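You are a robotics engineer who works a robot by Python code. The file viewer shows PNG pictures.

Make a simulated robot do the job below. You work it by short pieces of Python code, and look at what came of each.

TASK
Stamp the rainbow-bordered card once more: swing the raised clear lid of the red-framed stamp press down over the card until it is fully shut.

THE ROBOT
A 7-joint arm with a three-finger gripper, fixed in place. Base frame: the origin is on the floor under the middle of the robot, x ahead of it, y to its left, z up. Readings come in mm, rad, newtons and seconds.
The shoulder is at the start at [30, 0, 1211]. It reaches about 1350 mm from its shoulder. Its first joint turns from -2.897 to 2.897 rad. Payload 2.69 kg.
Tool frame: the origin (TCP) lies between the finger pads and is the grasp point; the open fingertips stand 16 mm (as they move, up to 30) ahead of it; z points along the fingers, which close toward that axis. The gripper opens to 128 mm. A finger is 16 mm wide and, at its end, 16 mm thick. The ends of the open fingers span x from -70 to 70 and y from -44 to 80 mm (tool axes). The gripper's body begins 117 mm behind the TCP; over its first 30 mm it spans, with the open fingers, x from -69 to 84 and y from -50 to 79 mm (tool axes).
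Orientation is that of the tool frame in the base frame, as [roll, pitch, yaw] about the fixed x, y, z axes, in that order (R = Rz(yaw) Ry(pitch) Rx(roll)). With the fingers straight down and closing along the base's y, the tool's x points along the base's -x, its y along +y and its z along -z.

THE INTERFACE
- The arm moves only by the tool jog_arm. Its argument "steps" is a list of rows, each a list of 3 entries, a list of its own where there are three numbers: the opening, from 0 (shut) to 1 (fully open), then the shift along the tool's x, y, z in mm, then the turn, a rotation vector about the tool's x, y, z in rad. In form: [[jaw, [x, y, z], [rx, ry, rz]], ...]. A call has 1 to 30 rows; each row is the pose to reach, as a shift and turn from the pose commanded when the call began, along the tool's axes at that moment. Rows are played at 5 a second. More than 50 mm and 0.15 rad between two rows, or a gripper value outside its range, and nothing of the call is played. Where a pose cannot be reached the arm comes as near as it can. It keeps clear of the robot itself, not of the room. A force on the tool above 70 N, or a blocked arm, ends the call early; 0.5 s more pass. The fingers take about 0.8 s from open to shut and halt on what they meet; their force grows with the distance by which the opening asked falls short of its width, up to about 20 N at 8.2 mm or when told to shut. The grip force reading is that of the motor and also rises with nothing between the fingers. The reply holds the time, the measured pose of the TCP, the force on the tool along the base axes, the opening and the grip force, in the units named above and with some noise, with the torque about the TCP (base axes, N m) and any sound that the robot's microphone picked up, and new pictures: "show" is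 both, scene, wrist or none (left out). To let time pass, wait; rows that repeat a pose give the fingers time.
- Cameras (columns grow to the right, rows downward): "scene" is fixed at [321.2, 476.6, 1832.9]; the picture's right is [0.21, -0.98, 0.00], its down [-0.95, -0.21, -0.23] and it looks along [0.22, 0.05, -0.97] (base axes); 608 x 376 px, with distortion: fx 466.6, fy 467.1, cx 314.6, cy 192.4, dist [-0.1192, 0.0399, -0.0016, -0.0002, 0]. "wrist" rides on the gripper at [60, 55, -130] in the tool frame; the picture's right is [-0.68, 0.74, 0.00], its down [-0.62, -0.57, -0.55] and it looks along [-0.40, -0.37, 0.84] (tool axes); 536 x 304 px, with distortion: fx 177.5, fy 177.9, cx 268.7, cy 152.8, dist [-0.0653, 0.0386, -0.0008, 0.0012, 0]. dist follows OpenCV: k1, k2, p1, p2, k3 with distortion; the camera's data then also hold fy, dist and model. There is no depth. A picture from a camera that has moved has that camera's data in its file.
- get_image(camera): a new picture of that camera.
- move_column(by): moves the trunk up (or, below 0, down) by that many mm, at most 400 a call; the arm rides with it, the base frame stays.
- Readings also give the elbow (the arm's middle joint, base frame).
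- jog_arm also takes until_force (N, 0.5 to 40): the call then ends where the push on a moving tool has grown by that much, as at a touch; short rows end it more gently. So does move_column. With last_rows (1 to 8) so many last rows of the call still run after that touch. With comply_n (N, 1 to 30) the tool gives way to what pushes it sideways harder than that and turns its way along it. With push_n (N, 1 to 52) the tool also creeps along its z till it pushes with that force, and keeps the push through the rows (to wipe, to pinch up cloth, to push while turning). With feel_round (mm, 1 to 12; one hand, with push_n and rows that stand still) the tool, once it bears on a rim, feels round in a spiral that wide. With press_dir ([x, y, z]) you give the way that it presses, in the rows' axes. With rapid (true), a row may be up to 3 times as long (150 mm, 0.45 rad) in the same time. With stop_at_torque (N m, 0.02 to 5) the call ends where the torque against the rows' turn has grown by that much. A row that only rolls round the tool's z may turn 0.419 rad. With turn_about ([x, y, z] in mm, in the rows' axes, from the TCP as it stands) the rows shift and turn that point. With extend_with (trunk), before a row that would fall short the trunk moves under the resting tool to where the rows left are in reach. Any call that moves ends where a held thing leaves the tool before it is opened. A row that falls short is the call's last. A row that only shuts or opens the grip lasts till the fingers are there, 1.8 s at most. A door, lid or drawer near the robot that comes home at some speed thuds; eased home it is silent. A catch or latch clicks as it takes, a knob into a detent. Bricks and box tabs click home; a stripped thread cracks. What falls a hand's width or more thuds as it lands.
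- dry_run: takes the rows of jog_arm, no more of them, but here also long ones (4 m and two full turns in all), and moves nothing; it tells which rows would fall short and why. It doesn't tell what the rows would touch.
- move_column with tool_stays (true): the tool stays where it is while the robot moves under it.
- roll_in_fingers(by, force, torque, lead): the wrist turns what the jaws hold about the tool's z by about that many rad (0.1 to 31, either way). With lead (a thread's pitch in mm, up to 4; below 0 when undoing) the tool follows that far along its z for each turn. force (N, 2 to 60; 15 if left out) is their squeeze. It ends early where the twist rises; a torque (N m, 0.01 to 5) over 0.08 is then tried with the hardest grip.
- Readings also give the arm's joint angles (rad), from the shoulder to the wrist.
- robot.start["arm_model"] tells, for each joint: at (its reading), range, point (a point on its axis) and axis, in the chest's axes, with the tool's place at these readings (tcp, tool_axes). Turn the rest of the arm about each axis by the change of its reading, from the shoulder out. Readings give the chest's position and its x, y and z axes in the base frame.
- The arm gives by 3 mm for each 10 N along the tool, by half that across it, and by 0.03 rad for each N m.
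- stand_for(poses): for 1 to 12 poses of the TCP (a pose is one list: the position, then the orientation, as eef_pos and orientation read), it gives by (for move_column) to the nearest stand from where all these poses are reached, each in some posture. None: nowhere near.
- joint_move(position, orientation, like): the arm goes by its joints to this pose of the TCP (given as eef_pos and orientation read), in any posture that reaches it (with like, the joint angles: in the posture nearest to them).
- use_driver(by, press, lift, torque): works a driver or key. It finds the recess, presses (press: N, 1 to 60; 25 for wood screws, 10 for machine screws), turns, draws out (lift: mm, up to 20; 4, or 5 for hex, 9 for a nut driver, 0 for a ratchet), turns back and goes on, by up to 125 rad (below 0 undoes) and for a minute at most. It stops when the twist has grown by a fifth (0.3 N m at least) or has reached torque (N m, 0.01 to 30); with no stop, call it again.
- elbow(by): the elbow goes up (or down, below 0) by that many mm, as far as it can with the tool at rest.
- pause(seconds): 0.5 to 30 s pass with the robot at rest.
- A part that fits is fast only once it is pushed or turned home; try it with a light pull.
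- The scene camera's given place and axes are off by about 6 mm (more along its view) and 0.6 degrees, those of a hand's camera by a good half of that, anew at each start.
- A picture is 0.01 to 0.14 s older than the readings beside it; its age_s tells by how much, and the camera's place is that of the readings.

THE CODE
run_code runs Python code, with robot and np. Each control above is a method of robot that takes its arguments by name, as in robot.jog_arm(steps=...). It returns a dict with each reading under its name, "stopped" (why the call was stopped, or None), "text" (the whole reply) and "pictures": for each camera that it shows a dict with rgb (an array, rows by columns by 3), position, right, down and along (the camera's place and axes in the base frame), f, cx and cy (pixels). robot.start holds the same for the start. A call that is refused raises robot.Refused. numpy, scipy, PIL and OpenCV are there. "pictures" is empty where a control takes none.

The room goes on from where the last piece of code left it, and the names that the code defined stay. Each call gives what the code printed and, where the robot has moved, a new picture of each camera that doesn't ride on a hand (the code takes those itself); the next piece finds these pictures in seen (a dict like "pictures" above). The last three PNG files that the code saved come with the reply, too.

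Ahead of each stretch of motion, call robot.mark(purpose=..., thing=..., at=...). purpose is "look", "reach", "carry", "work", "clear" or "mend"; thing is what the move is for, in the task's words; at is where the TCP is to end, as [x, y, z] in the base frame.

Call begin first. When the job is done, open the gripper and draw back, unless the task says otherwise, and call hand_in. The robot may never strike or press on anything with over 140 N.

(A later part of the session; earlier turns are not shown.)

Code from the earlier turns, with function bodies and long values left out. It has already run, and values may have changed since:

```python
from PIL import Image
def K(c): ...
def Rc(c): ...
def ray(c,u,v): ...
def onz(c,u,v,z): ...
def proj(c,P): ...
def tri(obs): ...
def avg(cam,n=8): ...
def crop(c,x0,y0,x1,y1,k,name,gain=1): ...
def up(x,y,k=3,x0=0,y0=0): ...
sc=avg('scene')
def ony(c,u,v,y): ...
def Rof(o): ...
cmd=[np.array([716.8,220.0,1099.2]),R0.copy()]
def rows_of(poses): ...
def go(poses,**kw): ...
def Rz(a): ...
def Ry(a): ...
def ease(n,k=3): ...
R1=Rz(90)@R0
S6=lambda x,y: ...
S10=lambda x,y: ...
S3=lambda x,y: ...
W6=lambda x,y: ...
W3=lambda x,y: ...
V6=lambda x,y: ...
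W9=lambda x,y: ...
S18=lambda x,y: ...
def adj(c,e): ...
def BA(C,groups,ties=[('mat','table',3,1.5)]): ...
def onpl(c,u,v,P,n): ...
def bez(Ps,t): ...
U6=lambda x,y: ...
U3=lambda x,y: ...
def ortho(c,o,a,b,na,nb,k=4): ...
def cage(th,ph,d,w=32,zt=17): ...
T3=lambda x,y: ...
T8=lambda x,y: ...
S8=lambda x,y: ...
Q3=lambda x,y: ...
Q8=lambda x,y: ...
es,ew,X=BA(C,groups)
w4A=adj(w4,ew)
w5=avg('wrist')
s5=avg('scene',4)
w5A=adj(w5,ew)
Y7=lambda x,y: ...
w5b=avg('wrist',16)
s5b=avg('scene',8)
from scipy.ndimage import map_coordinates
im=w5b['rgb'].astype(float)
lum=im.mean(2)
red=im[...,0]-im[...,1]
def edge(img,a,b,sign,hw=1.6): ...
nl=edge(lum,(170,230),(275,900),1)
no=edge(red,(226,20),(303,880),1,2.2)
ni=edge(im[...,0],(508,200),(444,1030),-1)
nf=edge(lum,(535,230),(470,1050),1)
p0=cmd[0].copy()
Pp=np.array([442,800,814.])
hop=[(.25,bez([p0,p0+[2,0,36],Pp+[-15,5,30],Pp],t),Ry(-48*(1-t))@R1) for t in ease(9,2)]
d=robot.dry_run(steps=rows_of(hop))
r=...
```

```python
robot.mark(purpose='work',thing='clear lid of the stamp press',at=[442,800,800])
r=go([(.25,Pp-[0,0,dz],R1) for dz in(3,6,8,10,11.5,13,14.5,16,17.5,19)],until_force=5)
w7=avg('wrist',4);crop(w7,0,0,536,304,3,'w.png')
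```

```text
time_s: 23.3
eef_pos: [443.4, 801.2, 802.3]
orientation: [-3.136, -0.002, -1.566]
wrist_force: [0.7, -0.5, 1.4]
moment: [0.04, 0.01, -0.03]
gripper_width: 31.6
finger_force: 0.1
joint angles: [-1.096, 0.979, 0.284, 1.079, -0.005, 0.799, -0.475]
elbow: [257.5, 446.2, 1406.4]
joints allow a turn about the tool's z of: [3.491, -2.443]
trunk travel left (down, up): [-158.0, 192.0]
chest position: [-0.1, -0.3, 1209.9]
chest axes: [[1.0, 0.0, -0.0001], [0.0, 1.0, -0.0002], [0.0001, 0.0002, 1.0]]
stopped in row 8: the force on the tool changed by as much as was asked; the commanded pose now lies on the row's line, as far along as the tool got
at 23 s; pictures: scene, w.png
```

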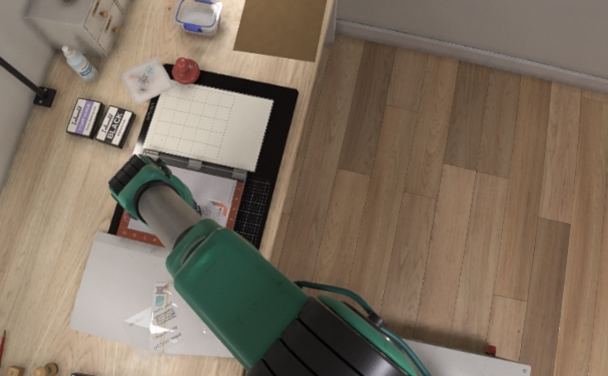

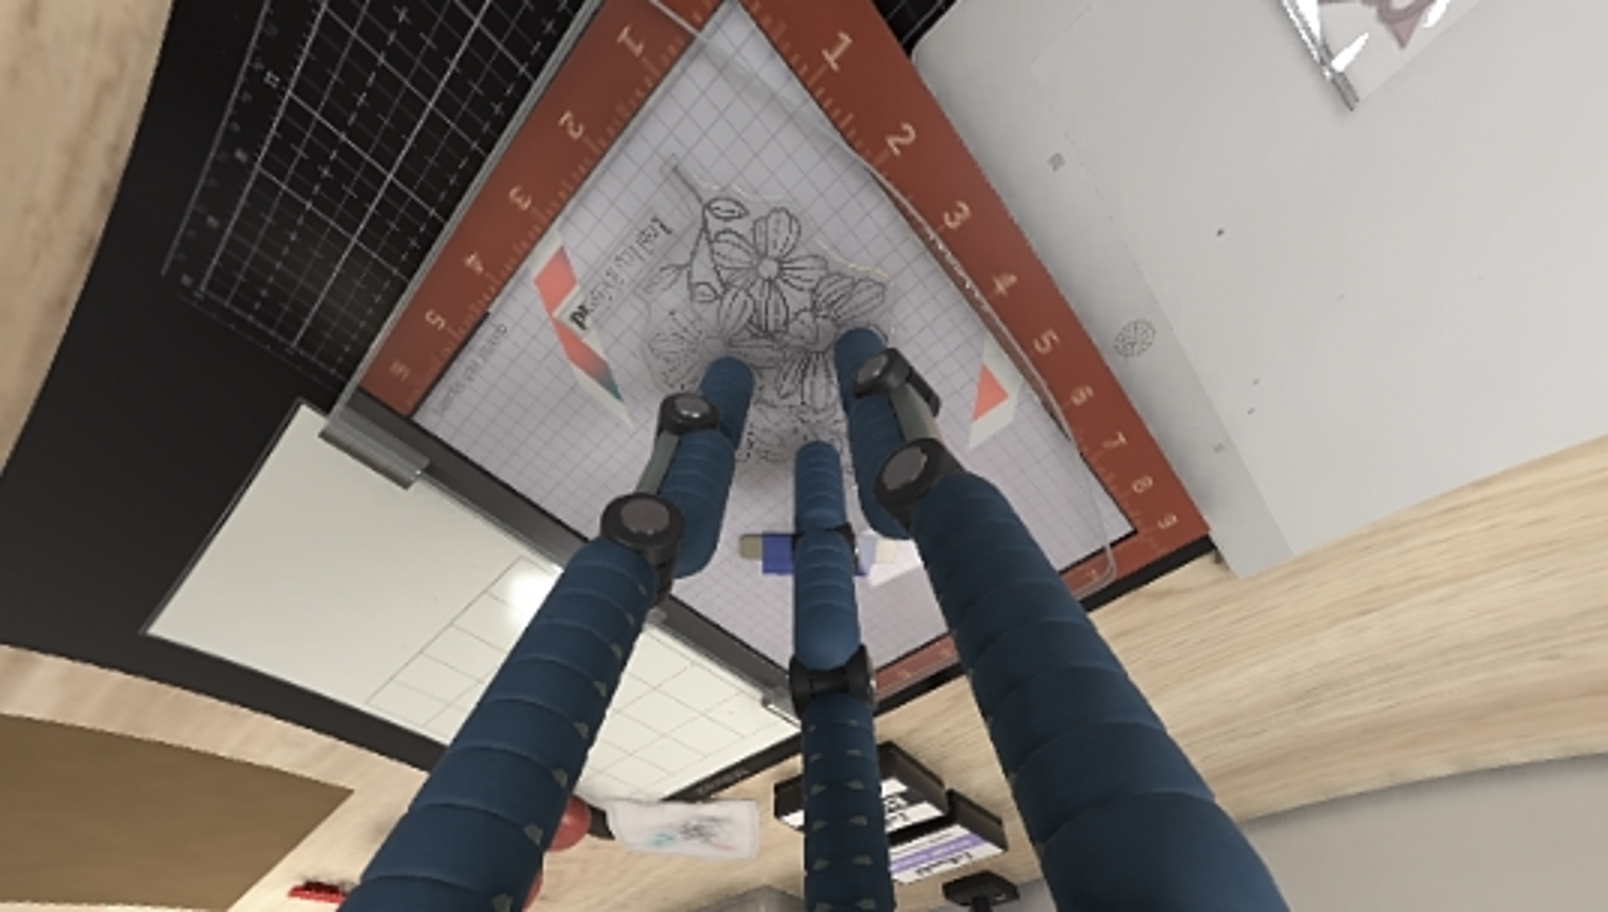

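```python
p0=cmd[0].copy();Pe=np.array([560,670,1010.])
back=[(min(1,.25+.13*max(0,i-1)),bez([p0,p0+[0,0,110],Pe],t),R1) for i,t in enumerate(ease(10))]
robot.mark(purpose='clear',thing='clear lid of the stamp press',at=Pe.tolist())
r=go(back)
w8=avg('wrist');s8=avg('scene')
crop(w8,0,0,536,304,3,'w.png')
a=crop(sc,40,30,300,376,3,'sc.png');b=crop(s8,40,30,300,376,3,'sc.png')
Image.fromarray(np.hstack([np.array(a),np.array(b)])).save('sc.png')
```

```text
time_s: 25.8
eef_pos: [558.3, 669.5, 1007.8]
orientation: [3.14, 0.01, -1.571]
wrist_force: [-0.4, 0.1, 0.6]
moment: [0.02, -0.01, 0.01]
gripper_width: 127.6
finger_force: 0.0
joint angles: [-0.901, 0.656, 0.276, 1.279, 0.009, 0.923, -0.675]
elbow: [289.5, 326.1, 1556.8]
joints allow a turn about the tool's z of: [3.665, -2.269]
trunk travel left (down, up): [-158.0, 192.0]
chest position: [-0.1, -0.2, 1209.9]
chest axes: [[1.0, 0.0, -0.0001], [0.0, 1.0, -0.0003], [0.0001, 0.0003, 1.0]]
at 26 s; pictures: scene, w.png, sc.png
```

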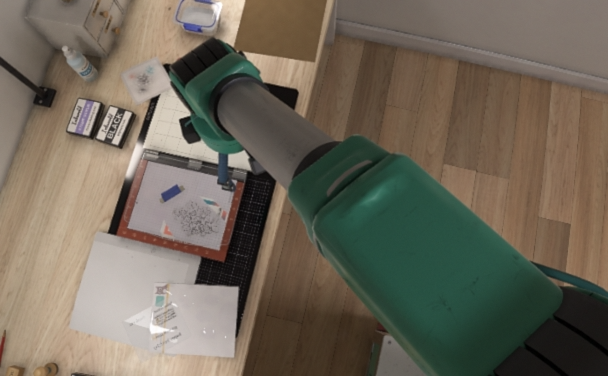

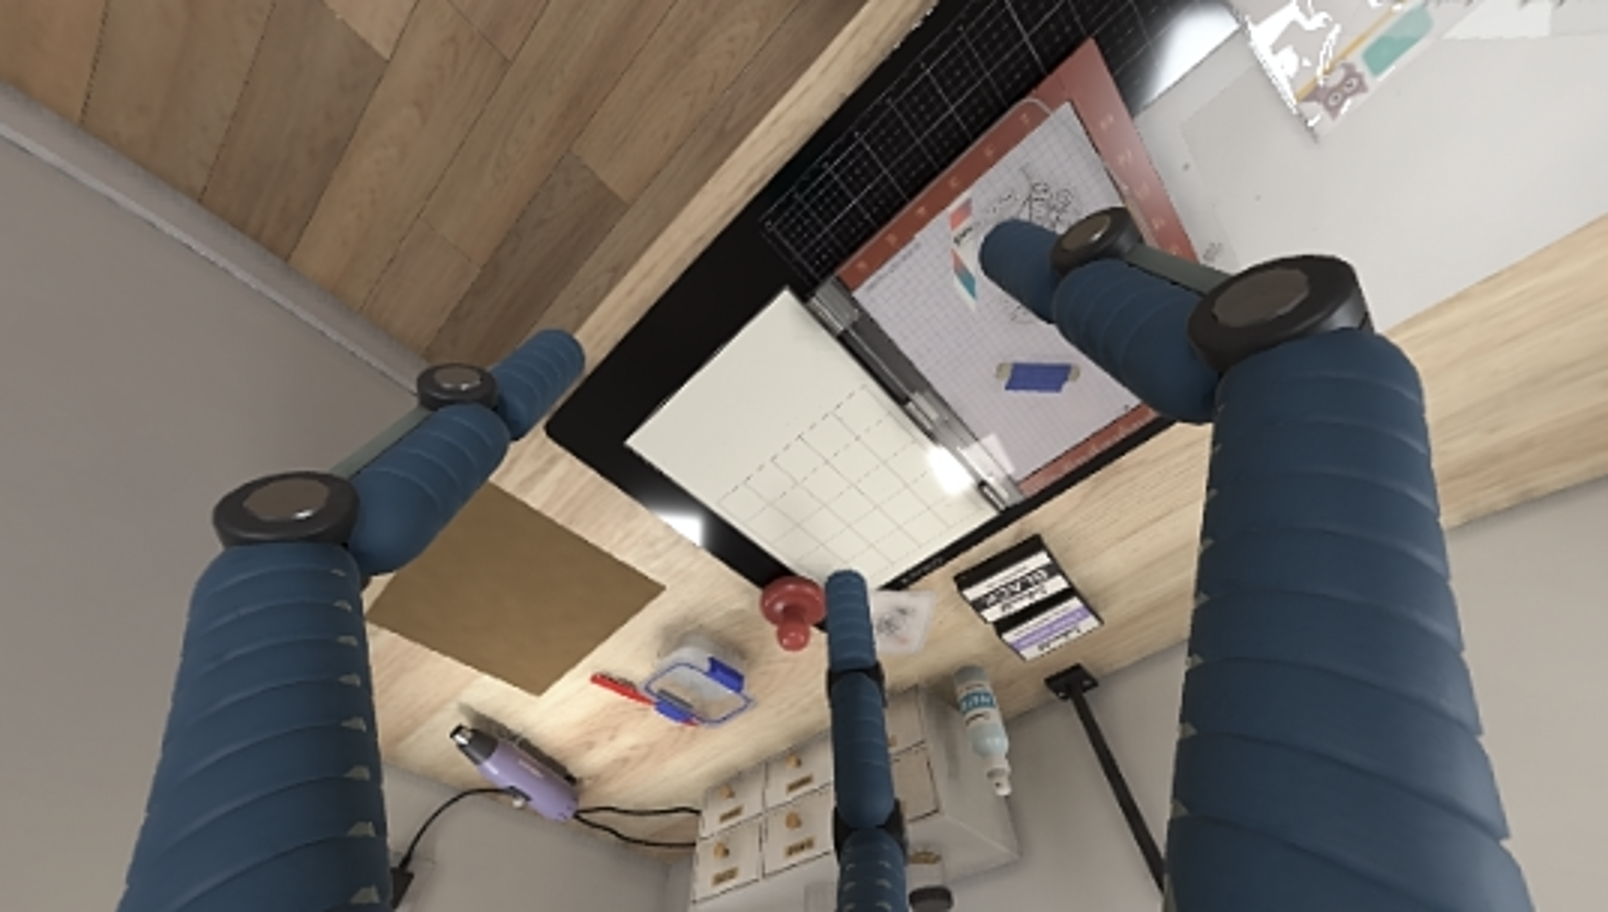

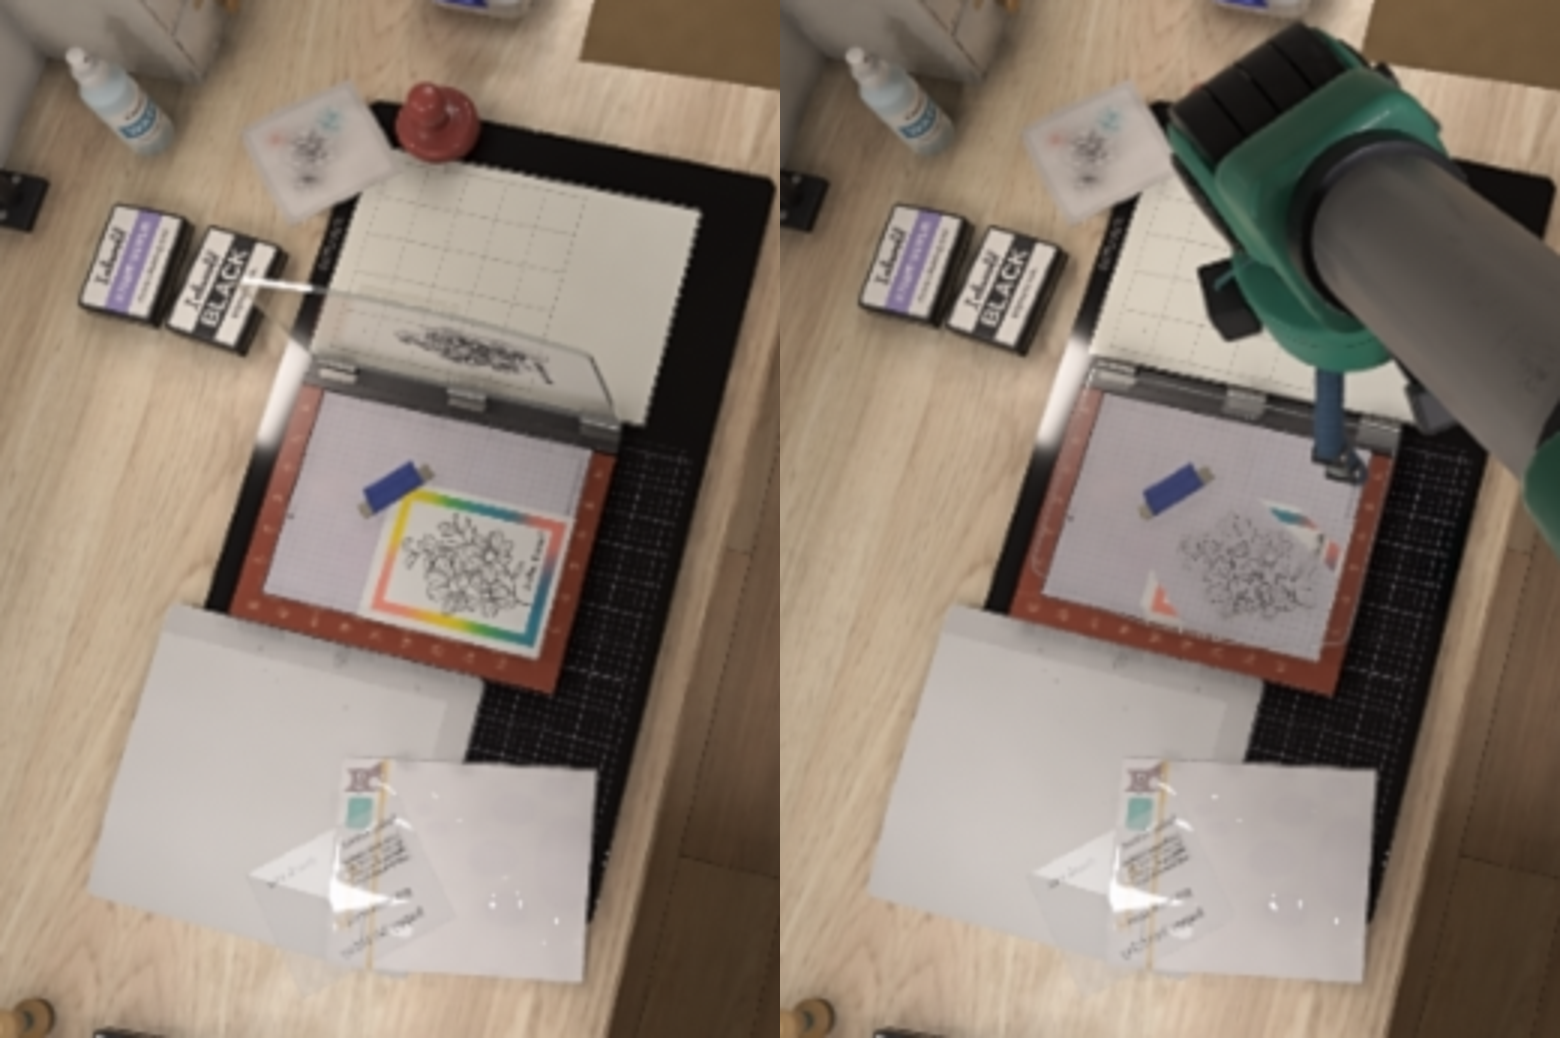

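Request:
hand_in()

```text
Handed in.
```

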